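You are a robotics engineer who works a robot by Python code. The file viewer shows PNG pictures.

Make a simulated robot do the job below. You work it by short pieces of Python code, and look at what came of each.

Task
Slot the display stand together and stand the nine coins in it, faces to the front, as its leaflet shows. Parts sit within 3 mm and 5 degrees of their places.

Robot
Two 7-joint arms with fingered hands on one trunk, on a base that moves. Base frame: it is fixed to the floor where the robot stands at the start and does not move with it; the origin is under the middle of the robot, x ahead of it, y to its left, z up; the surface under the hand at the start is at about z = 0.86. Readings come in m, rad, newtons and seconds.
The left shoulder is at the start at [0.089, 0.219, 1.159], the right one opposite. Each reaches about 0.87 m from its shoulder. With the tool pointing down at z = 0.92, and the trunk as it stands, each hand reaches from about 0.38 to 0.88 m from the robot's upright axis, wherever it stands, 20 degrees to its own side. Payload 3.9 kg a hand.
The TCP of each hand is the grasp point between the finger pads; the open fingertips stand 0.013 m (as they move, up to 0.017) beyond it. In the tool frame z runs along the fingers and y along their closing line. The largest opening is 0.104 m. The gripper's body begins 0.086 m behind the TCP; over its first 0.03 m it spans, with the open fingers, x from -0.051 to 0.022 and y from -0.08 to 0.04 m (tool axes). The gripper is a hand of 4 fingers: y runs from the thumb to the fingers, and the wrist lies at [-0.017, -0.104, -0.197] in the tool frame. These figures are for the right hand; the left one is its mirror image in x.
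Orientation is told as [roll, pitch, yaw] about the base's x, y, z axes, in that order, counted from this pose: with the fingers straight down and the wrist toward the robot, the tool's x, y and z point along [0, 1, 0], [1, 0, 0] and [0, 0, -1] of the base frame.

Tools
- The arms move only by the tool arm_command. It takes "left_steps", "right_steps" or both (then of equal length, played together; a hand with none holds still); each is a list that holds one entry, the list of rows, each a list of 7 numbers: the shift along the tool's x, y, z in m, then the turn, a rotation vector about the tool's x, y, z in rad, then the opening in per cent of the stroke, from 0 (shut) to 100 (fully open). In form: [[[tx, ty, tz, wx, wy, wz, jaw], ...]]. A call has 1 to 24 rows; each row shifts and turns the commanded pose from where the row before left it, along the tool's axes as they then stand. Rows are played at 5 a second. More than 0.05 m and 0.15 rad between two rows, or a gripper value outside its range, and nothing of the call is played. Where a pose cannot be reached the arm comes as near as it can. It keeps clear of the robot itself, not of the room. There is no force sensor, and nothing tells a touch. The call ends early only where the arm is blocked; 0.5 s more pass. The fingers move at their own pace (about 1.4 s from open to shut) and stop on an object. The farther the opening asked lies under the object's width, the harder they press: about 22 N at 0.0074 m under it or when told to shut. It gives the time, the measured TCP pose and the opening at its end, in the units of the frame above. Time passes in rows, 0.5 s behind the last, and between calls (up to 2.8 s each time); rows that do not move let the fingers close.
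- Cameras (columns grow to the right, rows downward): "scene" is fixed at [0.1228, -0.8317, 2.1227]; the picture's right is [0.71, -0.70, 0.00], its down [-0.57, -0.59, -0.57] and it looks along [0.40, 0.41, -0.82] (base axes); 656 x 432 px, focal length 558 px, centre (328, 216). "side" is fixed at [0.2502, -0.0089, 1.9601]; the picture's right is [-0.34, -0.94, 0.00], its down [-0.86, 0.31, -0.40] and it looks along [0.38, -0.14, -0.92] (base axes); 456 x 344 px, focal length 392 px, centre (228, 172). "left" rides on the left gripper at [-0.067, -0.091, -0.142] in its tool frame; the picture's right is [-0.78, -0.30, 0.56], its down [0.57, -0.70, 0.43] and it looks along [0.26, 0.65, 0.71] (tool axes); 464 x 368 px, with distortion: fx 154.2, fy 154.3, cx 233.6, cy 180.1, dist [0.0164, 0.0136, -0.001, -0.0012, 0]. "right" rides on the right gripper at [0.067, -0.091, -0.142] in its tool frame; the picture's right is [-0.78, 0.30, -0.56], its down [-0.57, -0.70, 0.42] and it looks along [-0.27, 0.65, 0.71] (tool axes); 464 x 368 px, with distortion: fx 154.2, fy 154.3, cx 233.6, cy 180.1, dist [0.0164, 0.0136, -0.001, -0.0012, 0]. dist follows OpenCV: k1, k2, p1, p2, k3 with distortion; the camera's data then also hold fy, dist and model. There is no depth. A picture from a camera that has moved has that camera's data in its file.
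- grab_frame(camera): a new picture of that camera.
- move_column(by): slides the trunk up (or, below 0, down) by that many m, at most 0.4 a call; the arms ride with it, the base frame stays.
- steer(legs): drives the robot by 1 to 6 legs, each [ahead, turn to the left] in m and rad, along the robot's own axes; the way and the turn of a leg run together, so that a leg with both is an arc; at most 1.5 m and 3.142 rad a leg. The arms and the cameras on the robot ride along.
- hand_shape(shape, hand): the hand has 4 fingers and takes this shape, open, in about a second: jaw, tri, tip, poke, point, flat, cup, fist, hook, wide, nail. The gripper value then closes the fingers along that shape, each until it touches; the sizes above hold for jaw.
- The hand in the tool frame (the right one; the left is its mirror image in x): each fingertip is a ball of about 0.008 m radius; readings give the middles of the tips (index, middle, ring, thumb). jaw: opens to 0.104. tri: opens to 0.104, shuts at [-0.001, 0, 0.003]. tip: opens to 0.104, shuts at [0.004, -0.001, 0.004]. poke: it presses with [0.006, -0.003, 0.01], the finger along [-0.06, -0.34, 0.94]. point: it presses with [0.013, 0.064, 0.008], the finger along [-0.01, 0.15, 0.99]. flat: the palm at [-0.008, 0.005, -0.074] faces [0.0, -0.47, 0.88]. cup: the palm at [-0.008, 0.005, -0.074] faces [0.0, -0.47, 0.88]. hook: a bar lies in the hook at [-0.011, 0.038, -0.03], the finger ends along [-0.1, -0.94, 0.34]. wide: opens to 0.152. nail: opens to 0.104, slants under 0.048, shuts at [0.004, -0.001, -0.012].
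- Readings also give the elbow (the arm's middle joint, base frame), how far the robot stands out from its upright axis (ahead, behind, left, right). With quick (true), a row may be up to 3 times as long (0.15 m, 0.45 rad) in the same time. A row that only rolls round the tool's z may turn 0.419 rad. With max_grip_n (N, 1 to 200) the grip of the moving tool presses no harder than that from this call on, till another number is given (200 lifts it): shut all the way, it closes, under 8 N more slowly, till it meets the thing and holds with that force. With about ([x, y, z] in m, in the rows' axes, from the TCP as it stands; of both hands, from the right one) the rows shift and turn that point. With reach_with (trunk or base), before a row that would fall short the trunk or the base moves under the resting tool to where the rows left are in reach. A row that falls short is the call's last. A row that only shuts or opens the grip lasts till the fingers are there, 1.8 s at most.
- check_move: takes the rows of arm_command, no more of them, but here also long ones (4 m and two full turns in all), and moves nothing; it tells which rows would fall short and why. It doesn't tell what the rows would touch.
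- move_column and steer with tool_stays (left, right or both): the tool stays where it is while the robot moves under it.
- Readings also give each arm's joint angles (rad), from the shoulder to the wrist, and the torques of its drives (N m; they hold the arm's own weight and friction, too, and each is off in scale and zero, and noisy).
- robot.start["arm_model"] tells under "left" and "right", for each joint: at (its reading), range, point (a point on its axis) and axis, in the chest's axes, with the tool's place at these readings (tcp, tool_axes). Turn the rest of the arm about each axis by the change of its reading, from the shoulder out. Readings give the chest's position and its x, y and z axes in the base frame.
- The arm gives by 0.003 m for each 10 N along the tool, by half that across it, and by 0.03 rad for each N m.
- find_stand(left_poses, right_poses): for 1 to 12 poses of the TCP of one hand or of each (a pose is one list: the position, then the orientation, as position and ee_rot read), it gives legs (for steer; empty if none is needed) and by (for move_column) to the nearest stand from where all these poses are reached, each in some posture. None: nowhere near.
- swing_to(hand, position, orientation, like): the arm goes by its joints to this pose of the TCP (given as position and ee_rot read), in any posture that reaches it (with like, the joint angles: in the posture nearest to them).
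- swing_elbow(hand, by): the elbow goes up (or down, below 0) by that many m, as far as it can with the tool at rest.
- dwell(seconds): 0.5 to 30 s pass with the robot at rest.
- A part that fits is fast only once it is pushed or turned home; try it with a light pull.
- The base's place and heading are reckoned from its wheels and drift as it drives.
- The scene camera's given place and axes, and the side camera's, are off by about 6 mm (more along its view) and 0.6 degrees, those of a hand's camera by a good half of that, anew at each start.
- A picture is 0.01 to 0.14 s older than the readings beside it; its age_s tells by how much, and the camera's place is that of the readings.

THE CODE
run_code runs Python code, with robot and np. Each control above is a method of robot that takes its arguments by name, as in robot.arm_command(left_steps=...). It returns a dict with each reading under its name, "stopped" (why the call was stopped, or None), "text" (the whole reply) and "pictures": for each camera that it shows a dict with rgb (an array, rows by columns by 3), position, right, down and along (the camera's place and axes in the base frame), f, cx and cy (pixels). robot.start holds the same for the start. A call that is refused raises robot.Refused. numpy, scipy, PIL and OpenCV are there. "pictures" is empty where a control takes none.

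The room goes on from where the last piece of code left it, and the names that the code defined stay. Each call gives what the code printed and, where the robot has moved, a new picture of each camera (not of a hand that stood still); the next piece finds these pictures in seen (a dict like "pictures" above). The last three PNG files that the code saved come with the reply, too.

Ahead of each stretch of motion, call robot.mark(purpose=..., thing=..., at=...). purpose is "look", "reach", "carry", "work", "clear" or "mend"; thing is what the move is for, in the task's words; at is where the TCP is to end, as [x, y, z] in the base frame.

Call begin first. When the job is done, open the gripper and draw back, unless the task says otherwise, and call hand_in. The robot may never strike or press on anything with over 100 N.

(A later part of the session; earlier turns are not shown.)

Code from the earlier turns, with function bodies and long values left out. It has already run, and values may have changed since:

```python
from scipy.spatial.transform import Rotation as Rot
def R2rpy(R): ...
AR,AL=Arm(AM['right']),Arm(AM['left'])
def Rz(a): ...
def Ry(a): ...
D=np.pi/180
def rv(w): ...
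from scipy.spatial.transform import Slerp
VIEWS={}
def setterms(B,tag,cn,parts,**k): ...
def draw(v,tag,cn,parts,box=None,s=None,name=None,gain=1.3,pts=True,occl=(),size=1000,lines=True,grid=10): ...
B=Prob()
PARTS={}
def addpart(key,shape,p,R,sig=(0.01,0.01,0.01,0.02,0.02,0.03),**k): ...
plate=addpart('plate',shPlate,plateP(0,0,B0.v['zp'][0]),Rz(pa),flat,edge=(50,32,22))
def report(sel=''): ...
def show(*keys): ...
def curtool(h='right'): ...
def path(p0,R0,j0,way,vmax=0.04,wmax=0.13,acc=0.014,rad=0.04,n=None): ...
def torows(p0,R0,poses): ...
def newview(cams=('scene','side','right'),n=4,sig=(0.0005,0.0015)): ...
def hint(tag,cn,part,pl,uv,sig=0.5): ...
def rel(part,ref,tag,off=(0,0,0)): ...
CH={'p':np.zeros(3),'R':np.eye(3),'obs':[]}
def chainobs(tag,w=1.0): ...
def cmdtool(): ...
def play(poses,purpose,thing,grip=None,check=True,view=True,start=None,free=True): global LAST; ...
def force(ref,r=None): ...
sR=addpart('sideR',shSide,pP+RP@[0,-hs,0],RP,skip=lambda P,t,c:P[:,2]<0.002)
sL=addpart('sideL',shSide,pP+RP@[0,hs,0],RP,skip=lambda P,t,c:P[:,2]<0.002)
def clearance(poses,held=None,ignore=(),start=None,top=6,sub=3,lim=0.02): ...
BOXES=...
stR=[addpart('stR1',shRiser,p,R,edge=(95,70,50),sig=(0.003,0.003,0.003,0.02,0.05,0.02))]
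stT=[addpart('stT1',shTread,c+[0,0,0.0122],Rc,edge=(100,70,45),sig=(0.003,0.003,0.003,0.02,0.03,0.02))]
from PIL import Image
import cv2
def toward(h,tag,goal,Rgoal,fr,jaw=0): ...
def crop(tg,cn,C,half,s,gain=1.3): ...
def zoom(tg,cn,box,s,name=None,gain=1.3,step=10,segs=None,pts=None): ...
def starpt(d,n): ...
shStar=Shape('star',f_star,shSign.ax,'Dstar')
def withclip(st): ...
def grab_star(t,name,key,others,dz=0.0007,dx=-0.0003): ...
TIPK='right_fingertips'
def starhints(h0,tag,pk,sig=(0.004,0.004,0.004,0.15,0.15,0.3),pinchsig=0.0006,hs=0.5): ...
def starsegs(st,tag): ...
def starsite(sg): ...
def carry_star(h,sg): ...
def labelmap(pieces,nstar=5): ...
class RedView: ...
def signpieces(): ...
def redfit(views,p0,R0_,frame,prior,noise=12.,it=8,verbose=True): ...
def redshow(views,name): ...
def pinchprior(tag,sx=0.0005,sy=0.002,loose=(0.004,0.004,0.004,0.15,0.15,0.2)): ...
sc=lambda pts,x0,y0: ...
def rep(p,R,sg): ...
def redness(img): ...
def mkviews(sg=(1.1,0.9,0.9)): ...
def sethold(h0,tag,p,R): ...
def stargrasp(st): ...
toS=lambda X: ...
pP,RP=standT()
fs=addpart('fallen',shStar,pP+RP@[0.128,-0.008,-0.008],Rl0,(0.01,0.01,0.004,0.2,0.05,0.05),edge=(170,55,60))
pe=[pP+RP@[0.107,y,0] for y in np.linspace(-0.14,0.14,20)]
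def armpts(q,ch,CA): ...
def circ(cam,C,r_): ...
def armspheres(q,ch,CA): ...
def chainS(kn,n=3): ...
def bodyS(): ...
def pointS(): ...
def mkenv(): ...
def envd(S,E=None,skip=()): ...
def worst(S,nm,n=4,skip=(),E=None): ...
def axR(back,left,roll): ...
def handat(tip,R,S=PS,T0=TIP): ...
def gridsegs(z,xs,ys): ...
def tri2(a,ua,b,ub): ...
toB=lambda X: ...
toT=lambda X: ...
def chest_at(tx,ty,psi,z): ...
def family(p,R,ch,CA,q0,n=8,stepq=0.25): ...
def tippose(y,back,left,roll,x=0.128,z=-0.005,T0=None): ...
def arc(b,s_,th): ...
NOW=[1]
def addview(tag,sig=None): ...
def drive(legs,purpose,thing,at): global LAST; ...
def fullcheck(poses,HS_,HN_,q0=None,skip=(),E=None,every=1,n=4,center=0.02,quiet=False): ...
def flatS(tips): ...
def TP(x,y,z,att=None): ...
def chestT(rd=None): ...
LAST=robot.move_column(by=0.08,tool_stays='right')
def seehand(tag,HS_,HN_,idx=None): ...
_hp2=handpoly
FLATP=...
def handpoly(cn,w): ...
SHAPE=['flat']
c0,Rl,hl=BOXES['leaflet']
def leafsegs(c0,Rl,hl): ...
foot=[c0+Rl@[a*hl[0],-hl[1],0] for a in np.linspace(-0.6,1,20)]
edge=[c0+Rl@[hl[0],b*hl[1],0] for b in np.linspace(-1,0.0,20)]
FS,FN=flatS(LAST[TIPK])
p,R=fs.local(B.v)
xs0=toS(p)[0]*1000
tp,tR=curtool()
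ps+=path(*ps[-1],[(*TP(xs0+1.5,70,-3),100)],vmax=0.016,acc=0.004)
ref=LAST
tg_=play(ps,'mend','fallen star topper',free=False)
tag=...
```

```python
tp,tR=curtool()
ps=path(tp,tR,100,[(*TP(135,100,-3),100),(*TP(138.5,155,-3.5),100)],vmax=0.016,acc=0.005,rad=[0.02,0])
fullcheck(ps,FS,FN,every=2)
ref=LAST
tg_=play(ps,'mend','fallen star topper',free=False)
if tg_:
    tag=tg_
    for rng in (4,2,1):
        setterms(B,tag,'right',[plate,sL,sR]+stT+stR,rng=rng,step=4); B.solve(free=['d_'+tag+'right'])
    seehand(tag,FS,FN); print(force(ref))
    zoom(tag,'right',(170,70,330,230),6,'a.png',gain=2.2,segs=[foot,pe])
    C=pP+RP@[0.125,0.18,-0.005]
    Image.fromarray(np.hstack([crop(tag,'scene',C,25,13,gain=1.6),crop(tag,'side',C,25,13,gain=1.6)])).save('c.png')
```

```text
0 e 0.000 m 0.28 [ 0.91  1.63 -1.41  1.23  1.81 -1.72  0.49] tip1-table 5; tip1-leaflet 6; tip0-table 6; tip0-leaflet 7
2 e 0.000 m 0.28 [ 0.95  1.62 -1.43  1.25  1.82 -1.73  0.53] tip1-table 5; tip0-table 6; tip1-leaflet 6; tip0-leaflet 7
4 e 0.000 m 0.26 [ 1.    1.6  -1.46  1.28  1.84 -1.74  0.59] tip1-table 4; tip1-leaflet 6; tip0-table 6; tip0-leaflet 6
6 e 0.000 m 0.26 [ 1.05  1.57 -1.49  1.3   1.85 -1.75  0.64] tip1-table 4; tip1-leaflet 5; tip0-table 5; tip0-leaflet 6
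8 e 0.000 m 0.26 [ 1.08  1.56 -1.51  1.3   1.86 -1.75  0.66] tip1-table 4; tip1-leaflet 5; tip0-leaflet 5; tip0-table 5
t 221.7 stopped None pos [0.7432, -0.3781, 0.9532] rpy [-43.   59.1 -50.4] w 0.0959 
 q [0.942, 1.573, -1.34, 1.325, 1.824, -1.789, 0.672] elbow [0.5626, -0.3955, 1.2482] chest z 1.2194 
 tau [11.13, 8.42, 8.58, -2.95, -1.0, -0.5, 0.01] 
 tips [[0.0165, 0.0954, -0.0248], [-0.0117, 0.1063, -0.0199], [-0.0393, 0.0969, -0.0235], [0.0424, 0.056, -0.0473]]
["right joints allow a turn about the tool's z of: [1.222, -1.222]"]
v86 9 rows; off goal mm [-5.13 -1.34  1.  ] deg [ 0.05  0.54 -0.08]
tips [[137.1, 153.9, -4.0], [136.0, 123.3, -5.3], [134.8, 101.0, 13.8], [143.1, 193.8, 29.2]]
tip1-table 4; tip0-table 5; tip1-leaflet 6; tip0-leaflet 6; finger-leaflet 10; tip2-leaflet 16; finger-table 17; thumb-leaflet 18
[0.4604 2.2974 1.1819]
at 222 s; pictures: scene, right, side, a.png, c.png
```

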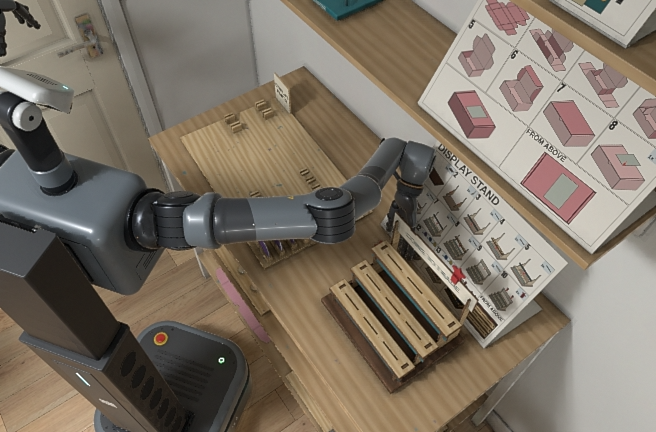

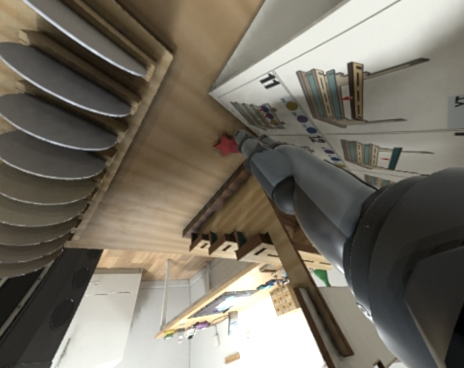

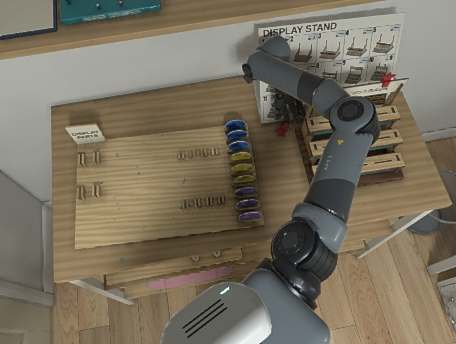

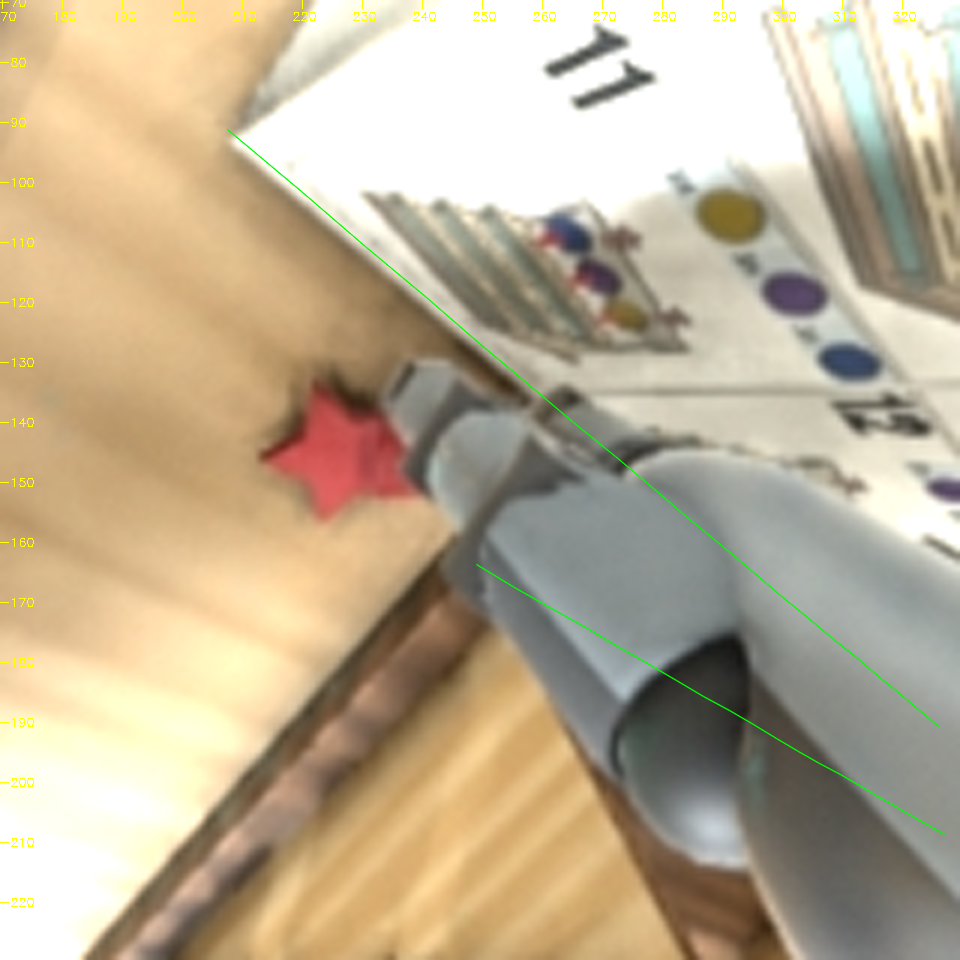

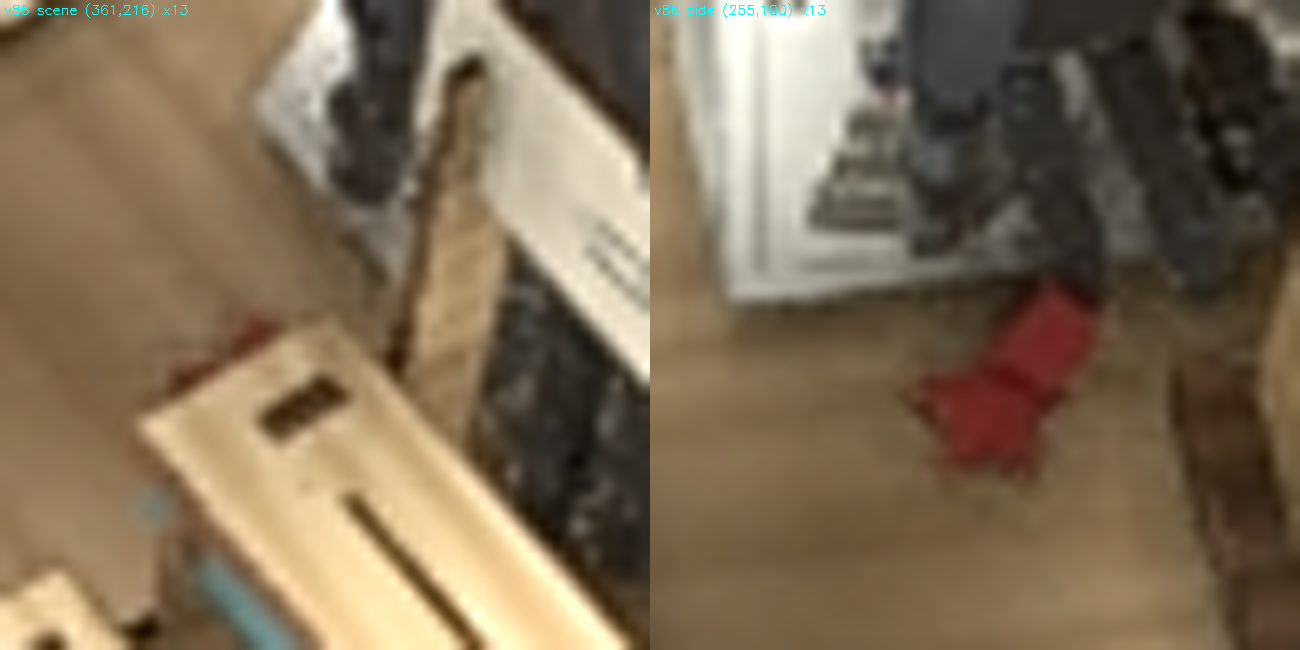

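```python
def lying(x,y,hd):
    z_=np.array([np.cos(hd*D),np.sin(hd*D),0]); x_=np.array([0,0,1.]); return pP+RP@[x/1000,y/1000,-0.009],RP@np.c_[x_,np.cross(z_,x_),z_]
def fitlying(tag,x,y,hd,hints=(),cams=('right','side','scene'),occl=None,rngs=(2,1,1)):
    key='fallen@'+tag
    while key in PARTS: key+='x'
    f_=addpart(key,shStar,*lying(x,y,hd),(0.01,0.01,0.0006,0.3,0.01,0.01),edge=(170,55,60)); withclip(f_)
    if hints:
        for cn,n,uv in hints: hint(tag,cn,f_,starpt(B.v['Dstar'],n),np.array(uv),0.6)
        B.solve(free=[key])
    for rng in rngs:
        for cn in cams: setterms(B,tag,cn,[f_,f_.clip],rng=rng,step=3,occl=[plate,sL]+stT+stR)
        B.solve(free=[key])
    p,R=f_.local(B.v); z_=RP.T@R[:,2]; print((toS(p)*1000).round(1),'heading %.1f'%(np.arctan2(z_[1],z_[0])/D),'waist',(toS(p+R@[0,0,0.026])*1000).round(1)); show(key); return f_
fs=fitlying(tag,130,160,135,[('right','top +',(213.5,146)),('right','armR +',(222.7,133.3)),('right','armL +',(223.5,156.3)),('side','top +',(277.5,136.3)),('side','armR +',(275.3,129.5)),('side','armL +',(284.3,135.7))])
Image.fromarray(np.hstack([zoom(tag,'right',(200,120,250,170),10,gain=2,segs=starsegs(fs,tag)),zoom(tag,'side',(265,112,298,145),15,gain=2,segs=starsegs(fs,tag))[:500,:500] if False else cv2.resize(zoom(tag,'side',(265,112,298,145),15,gain=2,segs=starsegs(fs,tag)),(500,500))])).save('a.png')
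def tipS(op=0.02,tips=None):
    yi,yt=op/2+0.008,-op/2-0.008
    S=chainS([(0.005,yi,0.004,0.008),(0.008,yi*0.8+0.014,-0.013,0.0085),(0.012,yi*0.48+0.026,-0.037,0.0095),(0.012,0.026,-0.075,0.013)]); nm=['itip']+['index']*(len(S)-1)
    a=chainS([(0.003,yt,0.003,0.008),(0.002,-0.0205+(yt+0.011)*0.8,-0.012,0.009),(0,-0.029+(yt+0.011)*0.48,-0.031,0.010),(-0.002,-0.035,-0.06,0.016)]); S+=a; nm+=['ttip']+['thumb']*(len(a)-1)
    for x in (-0.011,-0.035):
        a=chainS([(x,0.026,-0.075,0.013),(x,0.03,-0.035,0.011),(x,0.01,-0.02,0.01),(x,-0.008,-0.035,0.009)],2); S+=a; nm+=['curl']*len(a)
    a,b=bodyS(); return np.array(S+a),nm+b
def waistgrip(p,R,al,var=1,zs=0.026,xs=0.001,pt=(0.004,0,0.0035)):
    """tool pose pinching the star (p,R) across its waist, coming from its +x face, leaning al toward its top"""
    z_=-R[:,0]*np.cos(al*D)-R[:,2]*np.sin(al*D); x_=var*(R[:,2]*np.cos(al*D)-R[:,0]*np.sin(al*D)); Rg=np.c_[x_,np.cross(z_,x_),z_]
    return p+R@[xs,0,zs]-Rg@np.array(pt),Rg
c_,Rc=starsite(1); pI,RI=c_+[0,0,-0.014],Rc@Rz(np.pi)
ch,CA=chestT(); TS,TN=tipS(0.045)
def best(g,Rg,S_,N_,seeds):
    o=[]
    for q0 in seeds:
        for q,m in family(g,Rg,ch,CA,q0,n=6): o.append((m,armpts(q,ch,CA)[2][3],q))
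    if not o: return 'no IK'
    m,e,q=max(o,key=lambda a:a[0]); Sa,na=armspheres(q,ch,CA)
    return 'm %.2f %s elbow %s | %s'%(m,q.round(2),e.round(2),worst(np.vstack([np.c_[S_[:,:3]@Rg.T+g,S_[:,3]],Sa]),list(N_)+na,5))
seeds=[LAST['right_joint angles'],AR.q0,[0.3,1.0,0.5,1.9,1.2,-1.3,0.0],[0.5,0.5,0,2.0,0,0,0]]
for var in (1,-1):
    for al in (0,25,45,60):
        print('var',var,'al',al,'insert',best(*waistgrip(pI,RI,al,var),TS,TN,seeds))
        print('      pick now',best(*waistgrip(*fs.local(B.v),al,var),TS,TN,seeds))
```

```text
[128.3 158.2 -10.3] heading 125.2 waist [113.3 179.4 -10.9]
fallen@v86 [ 797.  -396.2  867.5] rot [-9.79 -1.25  0.16] sd [0.47 0.29 0.44] [0.66 0.5  0.55]
var 1 al 0 insert m 0.30 [-0.45  0.06  0.59  2.22 -0.91 -0.76  2.69] elbow [ 0.25 -0.28  0.95] | thumb-sign 3; ttip-sign 3; itip-sign 5; index-sign 6; curl-sign 12
      pick now m 0.62 [-0.21  0.48  0.66  1.89  0.81 -1.38 -0.44] elbow [ 0.37 -0.35  0.97] | flange-post1 -24; flange-shelf2 -17; palm-post1 -14; flange-sign -12; palm-side12 -4
var 1 al 25 insert m 0.15 [ 0.06 -0.06  0.84  2.37 -0.55 -1.19  1.61] elbow [ 0.38 -0.19  0.93] | ttip-sign 3; itip-sign 5; thumb-sign 5; index-sign 8; curl-sign 17
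      pick now m 0.53 [ 0.66  2.04 -1.7   1.99 -0.29 -0.4   1.75] elbow [ 0.46 -0.45  1.32] | itip-table -2; ttip-table -0; index-table 3; itip-leaflet 4; thumb-table 4
var 1 al 45 insert m 0.31 [ 2.09  0.22  2.04  2.2  -1.05 -0.46 -0.02] elbow [ 0.57 -0.04  1.38] | ttip-sign 3; itip-sign 4; thumb-sign 7; index-sign 9; curl-sign 21
      pick now m 0.48 [-0.66  1.16 -0.02  2.04 -0.17 -0.91  0.64] elbow [ 0.36 -0.48  1.13] | itip-table -2; ttip-table 0; index-table 1; itip-leaflet 3; thumb-table 3
var 1 al 60 insert m 0.47 [ 1.99  0.16  2.03  2.05 -1.7  -0.54  0.55] elbow [ 0.58 -0.03  1.35] | ttip-sign 4; itip-sign 4; thumb-sign 8; index-sign 9; ttip-post1 23
      pick now m 0.56 [-0.49  0.47  0.09  1.95 -0.63 -0.85  0.08] elbow [ 0.29 -0.37  0.98] | fore-coins -5; itip-table -2; index-table -0; ttip-table 0; thumb-table 2
var -1 al 0 insert m 0.72 [-0.42  0.32  1.2   1.79 -1.2   1.15  0.38] elbow [ 0.28 -0.35  0.98] | index-sign 2; itip-sign 3; ttip-sign 5; thumb-sign 5; index-post1 16
      pick now m 0.43 [ 1.27  1.45 -2.02  1.05 -1.16  1.58 -0.3 ] elbow [ 0.59 -0.36  1.26] | cam-leaflet -3; itip-table -1; ttip-table -1; index-table 4; thumb-table 4
var -1 al 25 insert m 0.65 [-0.5   0.58  1.24  1.75 -1.39  1.31  0.92] elbow [ 0.3  -0.41  1.02] | itip-sign 3; index-sign 5; ttip-sign 5; thumb-sign 7; index-post1 22
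      pick now m 0.43 [ 1.37  1.43 -2.04  1.63  1.65 -1.56 -2.58] elbow [ 0.59 -0.35  1.27] | ttip-table -1; itip-table -1; curl-table 1; thumb-table 3; ttip-leaflet 4
var -1 al 45 insert m 0.55 [-0.58  0.85  1.2   1.6  -1.38  1.45  1.22] elbow [ 0.32 -0.46  1.08] | itip-sign 3; ttip-sign 5; index-sign 6; thumb-sign 8; itip-post1 23
      pick now m 0.35 [ 1.41  1.26 -2.21  1.64  1.55 -1.6  -2.23] elbow [ 0.62 -0.31  1.26] | palm-coins -21; flange-coins -19; curl-table -15; ttip-table -1; itip-table -1
var -1 al 60 insert m 0.44 [-0.63  1.05  1.13  1.43 -1.32  1.56  1.37] elbow [ 0.35 -0.48  1.13] | itip-sign 3; ttip-sign 5; index-sign 7; thumb-sign 9; itip-post1 23
      pick now m 0.28 [ 1.41 -0.12  2.2   1.45  0.45  1.01 -0.05] elbow [ 0.56 -0.    1.15] | flange-coins -51; palm-coins -31; curl-table -26; wrist-coins -7; palm-table -3
at 222 s; pictures: a.png
```

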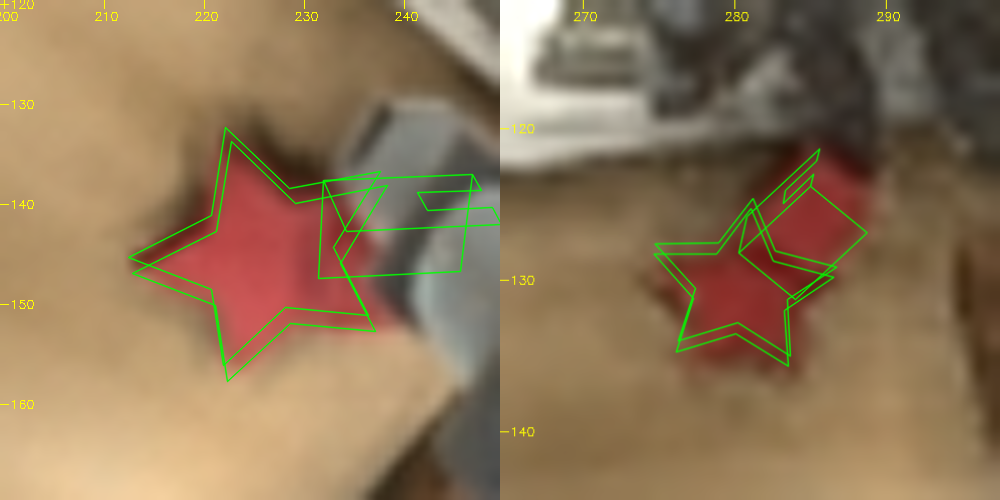

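```python
c0,Rt_,hl=BOXES['table']; bx,by,bh=LAST['robot x, y, heading']; b1=(*toT(np.array([bx+0.004,by,0]))[:2],bh/D+8.7); print(b1)
b2=arc(b1,-0.15,-20); print(b2)
TS,TN=tipS(0.027)
for z in (1.22,):
    ch,CA=chest_at(*b2,z)
    for al in (35,45,55):
        g,Rg=waistgrip(pI,RI,al,1)
        for sd in (LAST['right_joint angles'],[-0.3,1.0,0.2,1.9,0,-1,0.5]):
            print(z,al,'insert',best(g,Rg,TS,TN,[sd]))
ch,CA=chestT(); p,R=lying(128,159,125)
for al in (35,45,55):
    g,Rg=waistgrip(p,R,al,1,xs=0.002)
    F=family(g,Rg,ch,CA,[-0.3,1.4,-0.4,2.0,0,-0.8,0.8],n=6)
    for q,m in sorted(F,key=lambda a:armpts(a[0],ch,CA)[2][3][2])[::3]:
        Sa,na=armspheres(q,ch,CA); print(al,'m %.2f'%m,q.round(2),armpts(q,ch,CA)[2][3].round(2),worst(Sa,na,3),'|',worst(np.c_[TS[:,:3]@Rg.T+g,TS[:,3]],TN,5,skip=('table',)))
```

```text
(np.float64(-0.3059678713411917), np.float64(0.10659770352441464), 35.22794591455711)
(np.float64(-0.4409729036377388), np.float64(0.04298870973246559), 15.227945914557111)
1.22 35 insert m 0.56 [ 0.54  0.16  0.24  1.64 -0.74 -1.4   1.9 ] elbow [ 0.32 -0.3   0.99] | ttip-sign 3; itip-sign 4; thumb-sign 6; index-sign 8; curl-sign 19
1.22 35 insert m 0.58 [ 0.53  0.21  0.2   1.64 -0.7  -1.43  1.93] elbow [ 0.31 -0.32  0.99] | ttip-sign 3; itip-sign 4; thumb-sign 6; index-sign 8; curl-sign 19
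1.22 45 insert m 0.50 [ 0.68  0.12  0.34  1.55 -0.78 -1.51  1.72] elbow [ 0.34 -0.28  1.02] | ttip-sign 3; itip-sign 4; thumb-sign 7; index-sign 9; curl-sign 21
1.22 45 insert m 0.47 [ 0.66  0.16  0.3   1.56 -0.74 -1.53  1.74] elbow [ 0.34 -0.29  1.01] | ttip-sign 3; itip-sign 4; thumb-sign 7; index-sign 9; curl-sign 21
1.22 55 insert m 0.34 [ 1.09  1.39 -1.11  1.73  0.77 -1.67  2.65] elbow [ 0.32 -0.52  1.24] | ttip-sign 4; itip-sign 4; thumb-sign 7; index-sign 9; curl-sign 23
1.22 55 insert m 0.42 [ 0.83  0.09  0.45  1.43 -0.86 -1.59  1.56] elbow [ 0.37 -0.26  1.05] | ttip-sign 4; itip-sign 4; thumb-sign 7; index-sign 9; curl-sign 23
35 m 0.31 [-0.   -0.1   0.7   2.08 -0.03 -1.16 -0.92] [ 0.36 -0.18  0.93] fore-coins 16; elbow-coins 34; elbow-table 38 | itip-leaflet 11; index-leaflet 13; ttip-plate 20; thumb-plate 20; curl-leaflet 25
35 m 0.43 [-0.32  0.28  0.41  2.08  0.08 -1.08 -0.46] [ 0.32 -0.31  0.95]  | itip-leaflet 11; index-leaflet 13; ttip-plate 20; thumb-plate 20; curl-leaflet 25
35 m 0.43 [-0.54  0.72  0.22  2.08  0.14 -0.95  0.04] [ 0.32 -0.42  1.03]  | itip-leaflet 11; index-leaflet 13; ttip-plate 20; thumb-plate 20; curl-leaflet 25
35 m 0.42 [-0.73  1.18  0.12  2.06  0.11 -0.8   0.57] [ 0.35 -0.48  1.14]  | itip-leaflet 11; index-leaflet 13; ttip-plate 20; thumb-plate 20; curl-leaflet 25
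35 m 0.19 [-0.96  1.6   0.12  2.02 -0.   -0.68  1.12] [ 0.41 -0.48  1.25]  | itip-leaflet 11; index-leaflet 13; ttip-plate 20; thumb-plate 20; curl-leaflet 25
45 m 0.44 [-0.24  0.04  0.44  2.07 -0.18 -0.96 -0.65] [ 0.31 -0.24  0.93] fore-coins 25 | itip-leaflet 11; index-leaflet 13; ttip-plate 20; thumb-plate 21; curl-leaflet 30
45 m 0.45 [-0.46  0.47  0.22  2.06 -0.16 -0.95 -0.13] [ 0.3  -0.37  0.98] fore-coins 32 | itip-leaflet 11; index-leaflet 13; ttip-plate 20; thumb-plate 21; curl-leaflet 30
45 m 0.46 [-0.62  0.95  0.06  2.05 -0.14 -0.92  0.4 ] [ 0.33 -0.46  1.08]  | itip-leaflet 11; index-leaflet 13; ttip-plate 20; thumb-plate 21; curl-leaflet 30
45 m 0.41 [-0.74  1.44 -0.06  2.04 -0.14 -0.89  0.94] [ 0.4  -0.49  1.2 ]  | itip-leaflet 11; index-leaflet 13; ttip-plate 20; thumb-plate 21; curl-leaflet 30
45 m 0.33 [-0.82  1.91 -0.2   2.03 -0.15 -0.86  1.47] [ 0.47 -0.45  1.29] fore-shelf1 39 | itip-leaflet 11; index-leaflet 13; ttip-plate 20; thumb-plate 21; curl-leaflet 30
55 m 0.50 [-0.59  0.96 -0.05  2.01 -0.38 -0.99  0.5 ] [ 0.34 -0.46  1.08] fore-coins 26 | itip-leaflet 11; index-leaflet 13; ttip-plate 20; thumb-plate 21; palm-coins 26
55 m 0.49 [-0.59  1.47 -0.28  2.03 -0.28 -1.06  0.98] [ 0.42 -0.48  1.19]  | itip-leaflet 11; index-leaflet 13; ttip-plate 20; thumb-plate 21; palm-coins 26
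55 m 0.45 [-0.28  1.77 -0.72  2.06 -0.22 -1.09  1.28] [ 0.47 -0.46  1.25]  | itip-leaflet 11; index-leaflet 13; ttip-plate 20; thumb-plate 21; palm-coins 26
55 m 0.43 [ 0.22  1.83 -1.27  2.08 -0.23 -1.09  1.37] [ 0.49 -0.45  1.27]  | itip-leaflet 11; index-leaflet 13; ttip-plate 20; thumb-plate 21; palm-coins 26
55 m 0.43 [ 0.73  1.84 -1.82  2.09 -0.26 -1.1   1.41] [ 0.49 -0.44  1.28]  | itip-leaflet 11; index-leaflet 13; ttip-plate 20; thumb-plate 21; palm-coins 26
at 222 s; pictures: none, as the robot has not moved
```

```python
p,R=lying(128,159,125); gP,RgP=waistgrip(p,R,45,1,xs=0.002); print(gP,R2rpy(RgP)/D)
tp,tR=curtool(); free_=gP+RP@[-0.05,0.03,0.105]
pm,Rm=TP(135,200,45,(24,17,-8)); sl2=Slerp([0,1],Rot.from_matrix([Rm,RgP])); print(np.linalg.norm(Rot.from_matrix(Rm.T@RgP).as_rotvec())/D)
pre=[(*TP(138,151,3),100),(*TP(139,152,16),100)]
ps=pre+path(*pre[-1],[(*TP(139,160,32),100),(pm,Rm,100),((pm+free_)/2+RP@[0,0.012,0.01],sl2(0.5).as_matrix(),100),(free_,RgP,100)],vmax=0.035,wmax=0.14,acc=0.012,rad=[0.012,0.02,0.03,0]); print(len(ps))
q_=fullcheck(ps,FS,FN)
print(robot.check_move(right_steps=[torows(tp,tR,ps)])['text'])
```

```text
[ 0.786  -0.3722  0.8762] [-44.9659  -0.0124  25.1925]
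87.22855175184166
17
0 e 0.000 m 0.22 [ 1.    1.57 -1.4   1.31  1.83 -1.78  0.66] tip1-leaflet 8; tip0-leaflet 9; tip1-table 11; tip0-table 12
1 e 0.000 m 0.21 [ 1.06  1.59 -1.44  1.32  1.85 -1.8   0.66] tip1-leaflet 14; tip0-leaflet 15; finger-leaflet 18; tip1-table 24
2 e 0.000 m 0.20 [ 1.1   1.6  -1.48  1.33  1.86 -1.81  0.67] tip1-leaflet 18; tip0-leaflet 18; finger-leaflet 22; tip2-leaflet 28
3 e 0.000 m 0.21 [ 1.15  1.64 -1.49  1.41  1.87 -1.8   0.71] tip1-leaflet 25; tip0-leaflet 26; finger-leaflet 29; tip2-side11 30
4 e 0.000 m 0.28 [ 1.17  1.71 -1.48  1.59  1.83 -1.73  0.78] tip1-leaflet 30; tip0-leaflet 33; finger-leaflet 36; tip2-side11 38
5 e 0.000 m 0.34 [ 1.17  1.76 -1.46  1.73  1.73 -1.67  0.8 ] tip1-leaflet 26; tip0-leaflet 32; finger-leaflet 34; tip2-leaflet 36
6 e 0.000 m 0.40 [ 1.15  1.82 -1.43  1.86  1.63 -1.6   0.81] tip1-leaflet 24; tip0-leaflet 32; tip2-leaflet 33; finger-leaflet 34
7 e 0.000 m 0.47 [ 1.11  1.87 -1.39  1.98  1.53 -1.54  0.82] tip1-leaflet 24; tip2-leaflet 33; tip0-leaflet 34; finger-leaflet 35
8 e 0.000 m 0.42 [ 1.06  1.93 -1.35  2.09  1.41 -1.47  0.83] tip1-leaflet 25; tip2-leaflet 34; tip0-leaflet 37; finger-leaflet 37
9 e 0.000 m 0.31 [ 0.99  1.98 -1.32  2.2   1.29 -1.4   0.85] tip1-leaflet 28; tip2-leaflet 37
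10 e 0.000 m 0.22 [ 0.91  2.04 -1.3   2.3   1.14 -1.3   0.87] tip1-leaflet 32
11 e 0.000 m 0.13 [ 0.83  2.11 -1.29  2.38  0.97 -1.2   0.92] tip1-leaflet 37
12 e 0.000 m 0.07 [ 0.75  2.18 -1.31  2.45  0.75 -1.09  0.99] 
13 e 0.000 m 0.03 [ 0.67  2.23 -1.36  2.49  0.5  -1.    1.1 ] 
14 e 0.004 m 0.02 [ 0.6   2.27 -1.41  2.49  0.23 -0.93  1.23] 
15 e 0.000 m 0.02 [ 0.56  2.29 -1.44  2.49  0.04 -0.9   1.32] 
16 e 0.000 m 0.03 [ 0.53  2.29 -1.44  2.49 -0.03 -0.89  1.36] 
every row is in reach
right fingertips at the last pose, as now bent (base frame): [[0.812, -0.268, 0.987], [0.832, -0.285, 1.003], [0.831, -0.304, 1.026], [0.762, -0.254, 0.985]]
at 222 s; pictures: scene, side
```

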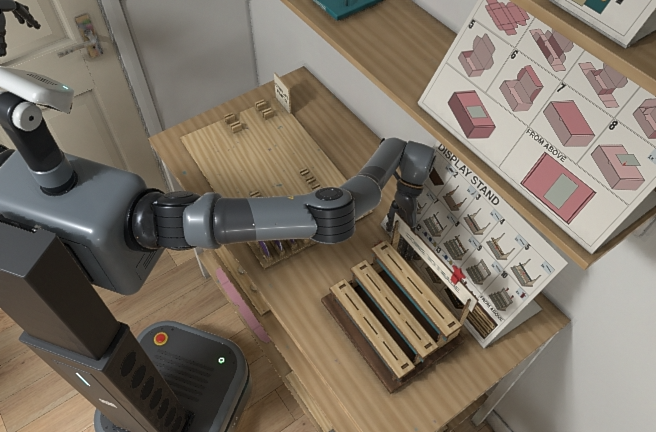

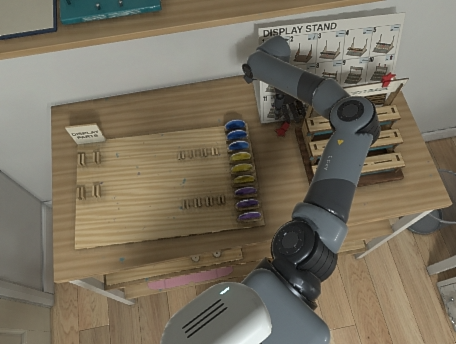

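```python
free_=gP+RP@[-0.032,0.03,0.065]
ps=pre+path(*pre[-1],[(*TP(139,160,32),100),(pm,Rm,100),((pm+free_)/2+RP@[-0.005,0.012,0.008],sl2(0.5).as_matrix(),100),(free_,RgP,100)],vmax=0.035,wmax=0.14,acc=0.012,rad=[0.012,0.02,0.03,0]); print(len(ps))
q_=fullcheck(ps,FS,FN,every=2)
dmin=min(envd(np.c_[FS[:,:3]@R_.T+p_,FS[:,3]])[0].min() for p_,R_,_ in ps[2:]); print(dmin)
if dmin>0.012:
    tg_=play(ps,'mend','fallen star topper')
    if tg_: tag=tg_; seehand(tag,FS,FN)
```

```text
17
0 e 0.000 m 0.22 [ 1.    1.57 -1.4   1.31  1.83 -1.78  0.66] tip1-leaflet 8; tip0-leaflet 9; tip1-table 11; tip0-table 12
2 e 0.000 m 0.20 [ 1.1   1.6  -1.48  1.33  1.86 -1.81  0.67] tip1-leaflet 18; tip0-leaflet 18; finger-leaflet 22; tip2-leaflet 28
4 e 0.000 m 0.28 [ 1.17  1.71 -1.48  1.59  1.83 -1.73  0.78] tip1-leaflet 29; tip0-leaflet 32; finger-leaflet 35; tip2-side11 38
6 e 0.000 m 0.42 [ 1.13  1.8  -1.43  1.85  1.62 -1.59  0.81] tip1-leaflet 19; tip0-leaflet 27; tip2-leaflet 28; finger-leaflet 28
8 e 0.000 m 0.44 [ 1.03  1.9  -1.37  2.08  1.39 -1.44  0.84] tip1-leaflet 14; tip2-leaflet 23; tip0-leaflet 26; finger-leaflet 26
10 e 0.000 m 0.25 [ 0.88  1.99 -1.32  2.26  1.09 -1.27  0.91] tip1-leaflet 15; tip2-leaflet 23; thumb-coins 26; finger-leaflet 29
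12 e 0.000 m 0.14 [ 0.69  2.08 -1.33  2.37  0.67 -1.08  1.04] thumb-coins 18; tip1-leaflet 21; tip0-coins 24; finger-coins 24
14 e 0.000 m 0.13 [ 0.5   2.13 -1.37  2.38  0.16 -0.95  1.28] thumb-coins 9; tip0-coins 14; finger-coins 17; tip2-leaflet 36
16 e 0.000 m 0.16 [ 0.4   2.13 -1.36  2.36 -0.08 -0.93  1.41] thumb-coins 4; tip0-coins 9; finger-coins 14; tip1-coins 38
0.0037946417721455832
at 222 s; pictures: none, as the robot has not moved
```

```python
free_=gP+RP@[-0.038,0.022,0.085]; Rf=sl2(0.8).as_matrix()
ps=pre+path(*pre[-1],[(*TP(139,160,32),100),(pm,Rm,100),((pm+free_)/2+RP@[-0.005,0.012,0.008],sl2(0.4).as_matrix(),100),(free_,Rf,100)],vmax=0.035,wmax=0.14,acc=0.012,rad=[0.012,0.02,0.03,0]); print(len(ps))
q_=fullcheck(ps,FS,FN,every=2)
dmin=min(envd(np.c_[FS[:,:3]@R_.T+p_,FS[:,3]])[0].min() for p_,R_,_ in ps[2:]); print(dmin)
if dmin>0.012:
    tg_=play(ps,'mend','fallen star topper')
    if tg_: tag=tg_; seehand(tag,FS,FN)
```

```text
15
0 e 0.000 m 0.22 [ 1.    1.57 -1.4   1.31  1.83 -1.78  0.66] tip1-leaflet 8; tip0-leaflet 9; tip1-table 11; tip0-table 12
2 e 0.000 m 0.20 [ 1.1   1.6  -1.48  1.33  1.86 -1.81  0.67] tip1-leaflet 18; tip0-leaflet 18; finger-leaflet 22; tip2-leaflet 28
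4 e 0.000 m 0.28 [ 1.17  1.7  -1.48  1.59  1.83 -1.73  0.78] tip1-leaflet 29; tip0-leaflet 33; finger-leaflet 35; tip2-side11 37
6 e 0.000 m 0.41 [ 1.14  1.81 -1.43  1.85  1.63 -1.6   0.81] tip1-leaflet 21; tip0-leaflet 29; tip2-leaflet 30; finger-leaflet 31
8 e 0.000 m 0.44 [ 1.04  1.91 -1.37  2.08  1.41 -1.46  0.83] tip1-leaflet 19; tip2-leaflet 27; tip0-leaflet 30; finger-leaflet 31
10 e 0.000 m 0.26 [ 0.89  2.02 -1.32  2.26  1.12 -1.27  0.88] tip1-leaflet 17; tip2-leaflet 25; finger-leaflet 31; tip0-leaflet 32
12 e 0.000 m 0.14 [ 0.71  2.12 -1.33  2.37  0.74 -1.07  1.01] tip1-leaflet 20; thumb-coins 27; tip2-leaflet 29; finger-leaflet 35
14 e 0.000 m 0.12 [ 0.6   2.16 -1.32  2.39  0.54 -0.98  1.1 ] tip1-leaflet 24; thumb-coins 25; tip2-leaflet 32; tip0-coins 32
0.01732593873712187
t 225.0 stopped None pos [0.7473, -0.3451, 0.962] rpy [-37.8   9.7  12.9] w 0.0959 
 q [0.752, 2.138, -1.491, 2.4, 0.497, -1.002, 1.091] elbow [0.4398, -0.4411, 1.3519] chest z 1.2268 
 tau [5.08, 7.06, 7.63, -1.61, -1.14, -0.33, 0.07] 
 tips [[0.0165, 0.0954, -0.0248], [-0.0117, 0.1063, -0.0199], [-0.0393, 0.0969, -0.0235], [0.0424, 0.056, -0.0473]]
["right joints allow a turn about the tool's z of: [1.222, -4.014]"]
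v87 15 rows; off goal mm [-3.05  0.1   1.21] deg [ 0.26  0.16 -0.08]
tips [[153.3, 265.3, 77.7], [174.9, 246.9, 89.1], [176.9, 226.4, 110.1], [104.5, 282.1, 86.2]]
tip1-leaflet 24; thumb-coins 26; tip2-leaflet 31; tip0-coins 33; finger-coins 34; finger-leaflet 39
at 225 s; pictures: scene, right, side
```

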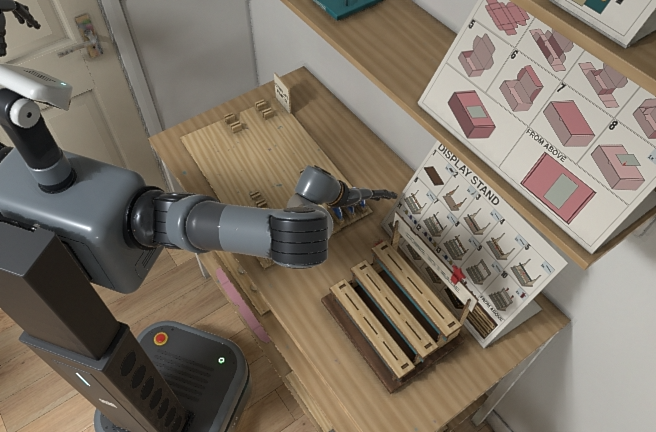

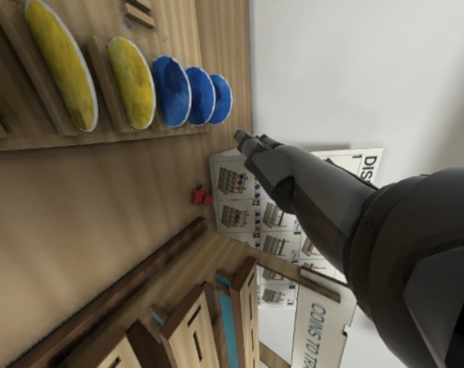

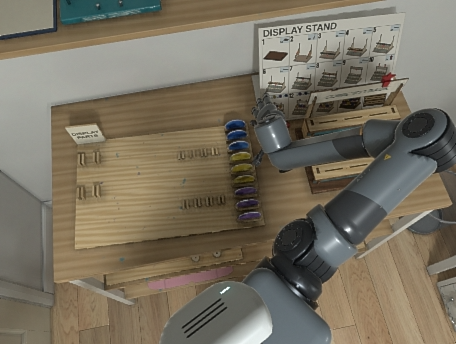

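```python
robot.mark(purpose='mend',thing='fallen star topper',at=[round(float(a),3) for a in curtool()[0]])
LAST=robot.hand_shape(shape='tip',hand='right'); SHAPE=['tip']
LAST=robot.steer(legs=[[-0.15,float(-20*D)]],tool_stays='right'); print(LAST['stopped'],LAST['time'],LAST['robot x, y, heading'],LAST['chest position'],LAST['right_position'],np.round(LAST['right_joint angles'],2),LAST[TIPK],LAST['right_width'])
NOW[0]+=1; B.add('odo%d'%NOW[0],B.v['odo2'].copy(),[0.006,0.006,0.0005,0.001,0.001,0.01])
tag=newview(); CH['obs']=[]; chainobs(tag,1.0)
for rng in (6,4,2,1):
    setterms(B,tag,'right',[plate,sL,sR]+stT+stR,rng=rng,step=4); B.solve(free=['odo3','d_'+tag+'right'])
show('odo3','d_'+tag+'right'); report(tag+'|')
draw(B.v,tag,'right',[plate,sL,sR]+stT+stR,box=(20,120,400,368),s=3,name='a.png',gain=1.5,pts=False)
```

```text
None 230.2 [0.0382, -0.0724, 0.114] [0.0417, -0.0716, 1.2243] [0.7543, -0.341, 0.9619] [ 1.12  1.09 -1.34  1.59  0.67 -1.25  0.6 ] [[0.0121, 0.0579, 0.0028], [-0.0101, -0.004, -0.0457], [-0.0297, -0.0077, -0.0539], [-0.0002, -0.06, 0.001]] 0.0986
odo3 [ 0.23 -0.44 -0.78  0.45 -0.94 -3.04] sd [0.84 0.82 0.43 0.88 0.88 1.81]
d_v88right [ 0.48  0.06  0.61  0.51 -1.53 -0.06] sd [0.69 0.79 0.61 1.3  1.01 1.49]
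('v88', 'right') sideL@v77:54/1.1 sideR@v77:7/0.3 stT2@v77:19/1.2 stT3@v77:17/0.6 stR2@v77:8/3.2 stR3@v77:20/1.4 stS@v77:19/0.6
at 230 s; pictures: scene, right, left, side, a.png
```

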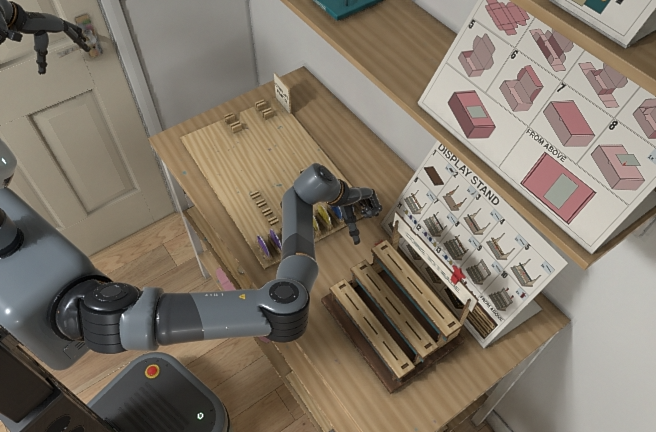

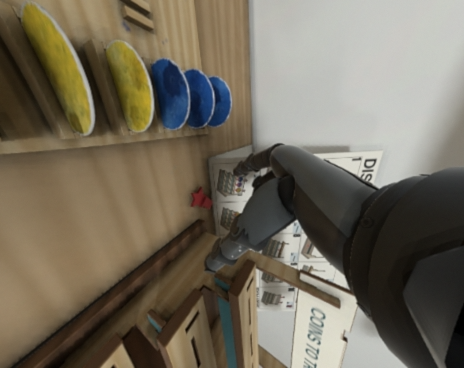

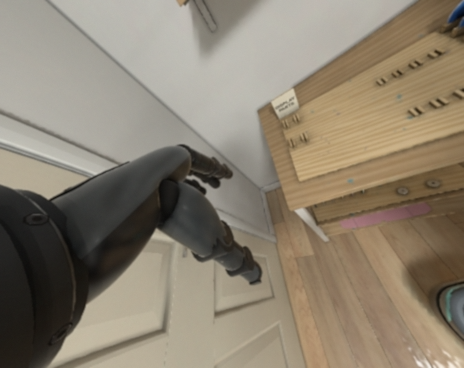

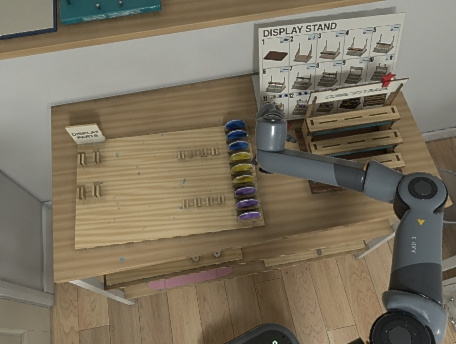

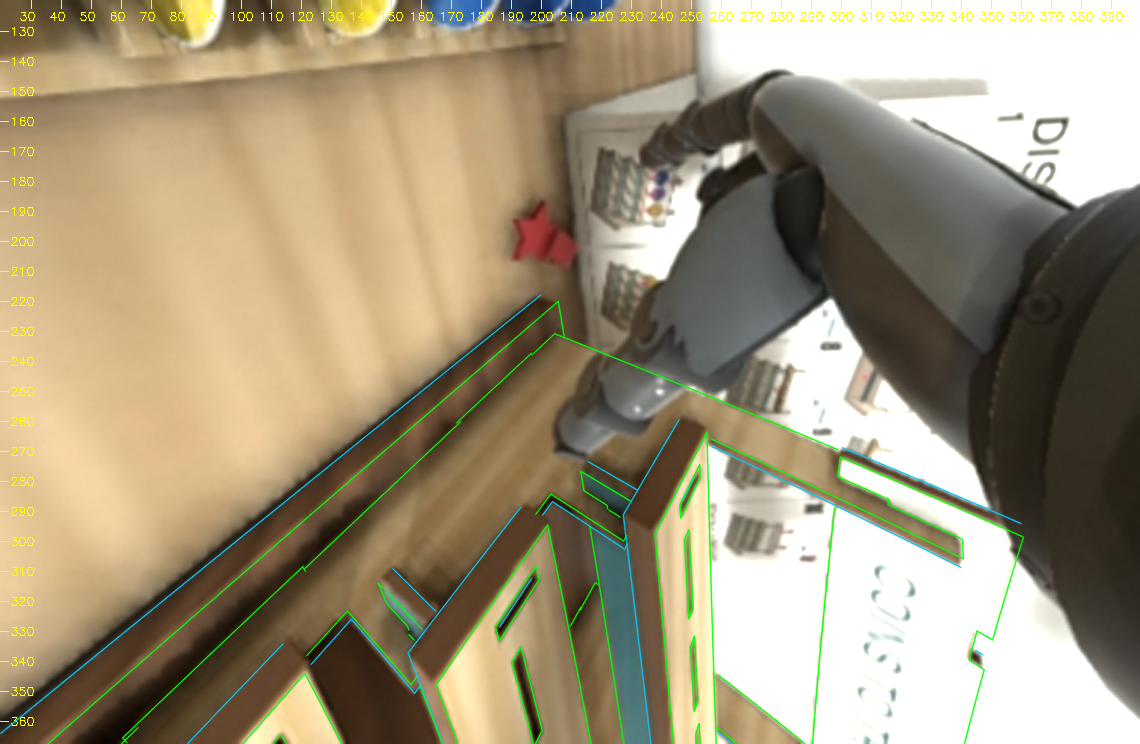

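```python
fs=fitlying(tag,128,159,125,[('right','top +',(190.7,206)),('right','armR +',(190.7,192.3)),('right','legR +',(200.3,186.5))][:0],cams=('right',),rngs=(4,2,1))
zoom(tag,'right',(175,175,225,225),14,'a.png',gain=1.8,segs=starsegs(fs,tag))
print(rel(plate,plate,tag)[0], BOXES['table'][0][2]+BOXES['table'][2][2])
```

```text
[127.  159.1  -9.2] heading 129.3 waist [110.5 179.2  -9.1]
fallen@v88 [ 795.9 -395.2  868.6] rot [4.27 0.32 0.14] sd [0.64 0.64 0.58] [0.65 0.53 0.51]
[0. 0. 0.] 0.861
at 230 s; pictures: a.png
```

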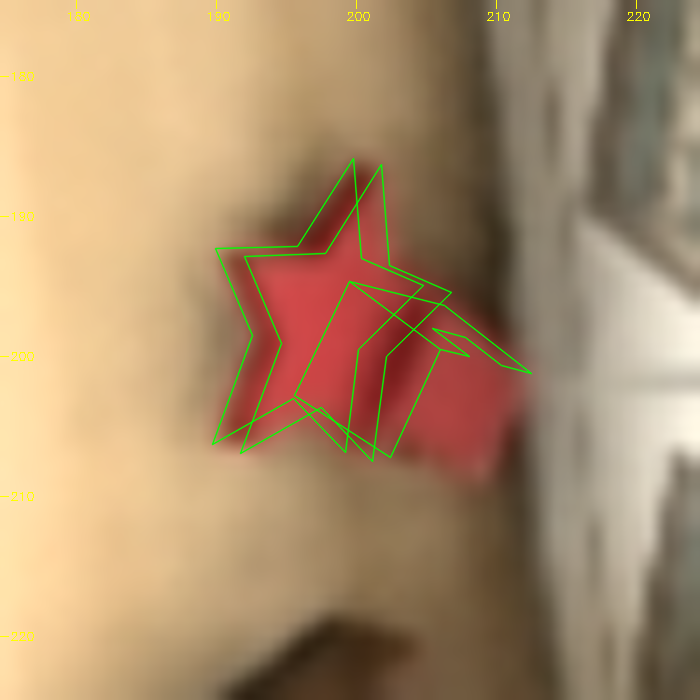

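```python
def waistgrip2(p,R,al,ti,tt,zs=0.026,xs=0.002):
    """as waistgrip, but the line thumb tip -> index tip (tool frame) is laid along the star's width"""
    ti,tt=np.array(ti),np.array(tt); u=(ti-tt)/np.linalg.norm(ti-tt); ax=np.cross(u,[0,1.,0]); Q=rv(ax/np.linalg.norm(ax)*np.arcsin(np.linalg.norm(ax)))
    _,Rg=waistgrip(p,R,al,1); Rg=Rg@Q
    return p+R@[xs,0,zs]-Rg@((ti+tt)/2),Rg
def tipS2(tips):
    tips=np.array(tips); yi,yt=tips[0,1],tips[3,1]
    S=chainS([np.r_[tips[0],0.008],(tips[0,0]*0.6+0.005,yi*0.8+0.014,-0.013,0.0085),(0.012,yi*0.48+0.026,-0.037,0.0095),(0.012,0.026,-0.075,0.013)]); nm=['itip']+['index']*(len(S)-1)
    a=chainS([np.r_[tips[3],0.008],(0.002,-0.0205+(yt+0.011)*0.8,-0.012,0.009),(0,-0.029+(yt+0.011)*0.48,-0.031,0.010),(-0.002,-0.035,-0.06,0.016)]); S+=a; nm+=['ttip']+['thumb']*(len(a)-1)
    for x,tp_ in ((-0.011,tips[1]),(-0.035,tips[2])):
        a=chainS([(x,0.026,-0.075,0.013),(x,0.026,-0.035,0.011),(x,0.005,-0.028,0.01),np.r_[tp_,0.009]],2); S+=a; nm+=['curl']*len(a)
    a,b=bodyS(); return np.array(S+a),nm+b
g,Rg=waistgrip2(*fs.local(B.v),45,(0.0062,0.018,0.004),(0.0028,-0.019,0.003)); print(g,R2rpy(Rg)/D)
tp,tR=curtool(); pre=g+[0,0,0.024]
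ps=path(tp,tR,100,[(tp*0.6+pre*0.4+[0,0,0.012],Slerp([0,1],Rot.from_matrix([tR,Rg]))(0.6).as_matrix(),55),(pre,Rg,28)],vmax=0.014,wmax=0.06,acc=0.006,rad=[0.02,0]); print(len(ps),[round(a[2]) for a in ps])
for i,(p_,R_,j_) in enumerate(ps):
    y_=0.008+min(100,j_+25)*0.00052; S,nm=tipS2([(0.007,y_,0.004),LAST[TIPK][1],LAST[TIPK][2],(0.002,-y_,0.003)]); print(i,worst(np.c_[S[:,:3]@R_.T+p_,S[:,3]],nm,4))
TS,TN=tipS2([(0.007,0.0225,0.004),LAST[TIPK][1],LAST[TIPK][2],(0.002,-0.0225,0.003)])
fullcheck([ps[-1],(g,Rg,28)],TS,TN,n=7)
```

```text
[ 0.7835 -0.3732  0.8765] [-44.5381  -4.6743  26.8116]
10 [97, 88, 76, 65, 54, 48, 41, 35, 30, 28]
0 ttip-riser2 39
1 ttip-riser2 35; ttip-shelf2 38; thumb-riser2 38; ttip-shelf1 38
2 ttip-riser2 30; thumb-riser2 33; ttip-shelf1 35; ttip-shelf2 36
3 ttip-riser2 28; thumb-riser2 30; thumb-shelf2 37; ttip-shelf2 37
4 ttip-riser2 29; thumb-riser2 30; ttip-side12 38; ttip-side11 38
5 thumb-riser2 32; ttip-riser2 34; ttip-side12 35; ttip-side11 35
6 itip-leaflet 32; ttip-side11 32; ttip-side12 32; ttip-post1 34
7 itip-leaflet 25; ttip-plate 27; index-leaflet 28; ttip-side11 30
8 ttip-plate 19; itip-leaflet 20; thumb-plate 22; index-leaflet 22
9 ttip-plate 16; itip-leaflet 17; thumb-plate 19; index-leaflet 20
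0 e 0.000 m 1.00 [ 0.87  1.14 -1.35  1.51  0.11 -0.81  0.82] ttip-plate 22; thumb-plate 25; itip-table 26; itip-leaflet 26; ttip-table 26; index-leaflet 28; thumb-table 29
1 e 0.000 m 1.06 [ 0.82  1.09 -1.32  1.45  0.05 -0.79  0.84] itip-table 2; ttip-table 2; thumb-table 5; index-table 5; itip-leaflet 14; index-leaflet 16; ttip-plate 17
at 230 s; pictures: none, as the robot has not moved
```

```python
import inspect
from PIL import Image
ims=[VIEWS[(tag,cn)].img for cn in ('scene','side','right')]
for cn in ('scene','side','right'):
    im=np.clip(VIEWS[(tag,cn)].img,0,255).astype(np.uint8)
    Image.fromarray(cv2.resize(im,None,fx=2,fy=2,interpolation=cv2.INTER_CUBIC)).save(cn+'_now.png')
print(type(ps[0]), [ (np.round(x[0],3), x[2] if len(x)>2 else None) for x in ps])
print(curtool()); print(cmdtool())
print([k for k in LAST.keys()])
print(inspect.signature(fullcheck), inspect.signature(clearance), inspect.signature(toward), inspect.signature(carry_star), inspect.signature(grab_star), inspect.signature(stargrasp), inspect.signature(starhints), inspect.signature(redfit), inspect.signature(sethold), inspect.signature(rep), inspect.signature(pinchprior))
```

```text
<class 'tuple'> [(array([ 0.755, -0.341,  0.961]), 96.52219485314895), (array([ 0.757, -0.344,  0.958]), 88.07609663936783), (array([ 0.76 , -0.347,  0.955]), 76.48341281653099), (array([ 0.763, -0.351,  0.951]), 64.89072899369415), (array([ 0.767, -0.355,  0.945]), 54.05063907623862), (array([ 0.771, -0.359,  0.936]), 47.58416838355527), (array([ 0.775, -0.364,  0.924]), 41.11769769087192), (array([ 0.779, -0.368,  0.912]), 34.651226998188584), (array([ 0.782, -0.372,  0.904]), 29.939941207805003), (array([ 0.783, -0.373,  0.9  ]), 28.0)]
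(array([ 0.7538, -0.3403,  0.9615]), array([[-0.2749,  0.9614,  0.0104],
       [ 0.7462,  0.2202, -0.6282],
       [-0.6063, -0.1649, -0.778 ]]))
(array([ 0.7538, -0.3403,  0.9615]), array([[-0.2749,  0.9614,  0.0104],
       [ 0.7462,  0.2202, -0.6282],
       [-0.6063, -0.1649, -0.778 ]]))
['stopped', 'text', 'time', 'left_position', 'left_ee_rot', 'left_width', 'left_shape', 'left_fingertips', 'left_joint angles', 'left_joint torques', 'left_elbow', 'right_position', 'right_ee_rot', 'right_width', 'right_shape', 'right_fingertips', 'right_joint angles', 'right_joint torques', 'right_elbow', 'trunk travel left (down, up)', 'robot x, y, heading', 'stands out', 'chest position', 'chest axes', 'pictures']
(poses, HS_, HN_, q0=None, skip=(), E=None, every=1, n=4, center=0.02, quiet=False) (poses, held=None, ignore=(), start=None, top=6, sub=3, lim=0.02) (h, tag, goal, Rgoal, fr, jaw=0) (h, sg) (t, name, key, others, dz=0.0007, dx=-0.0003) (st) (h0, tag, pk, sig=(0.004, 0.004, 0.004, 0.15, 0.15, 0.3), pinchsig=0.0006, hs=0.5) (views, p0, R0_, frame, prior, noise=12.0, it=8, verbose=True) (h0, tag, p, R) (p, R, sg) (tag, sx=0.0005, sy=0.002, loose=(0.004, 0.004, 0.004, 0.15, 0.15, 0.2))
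at 230 s; pictures: scene_now.png, side_now.png, right_now.png
```

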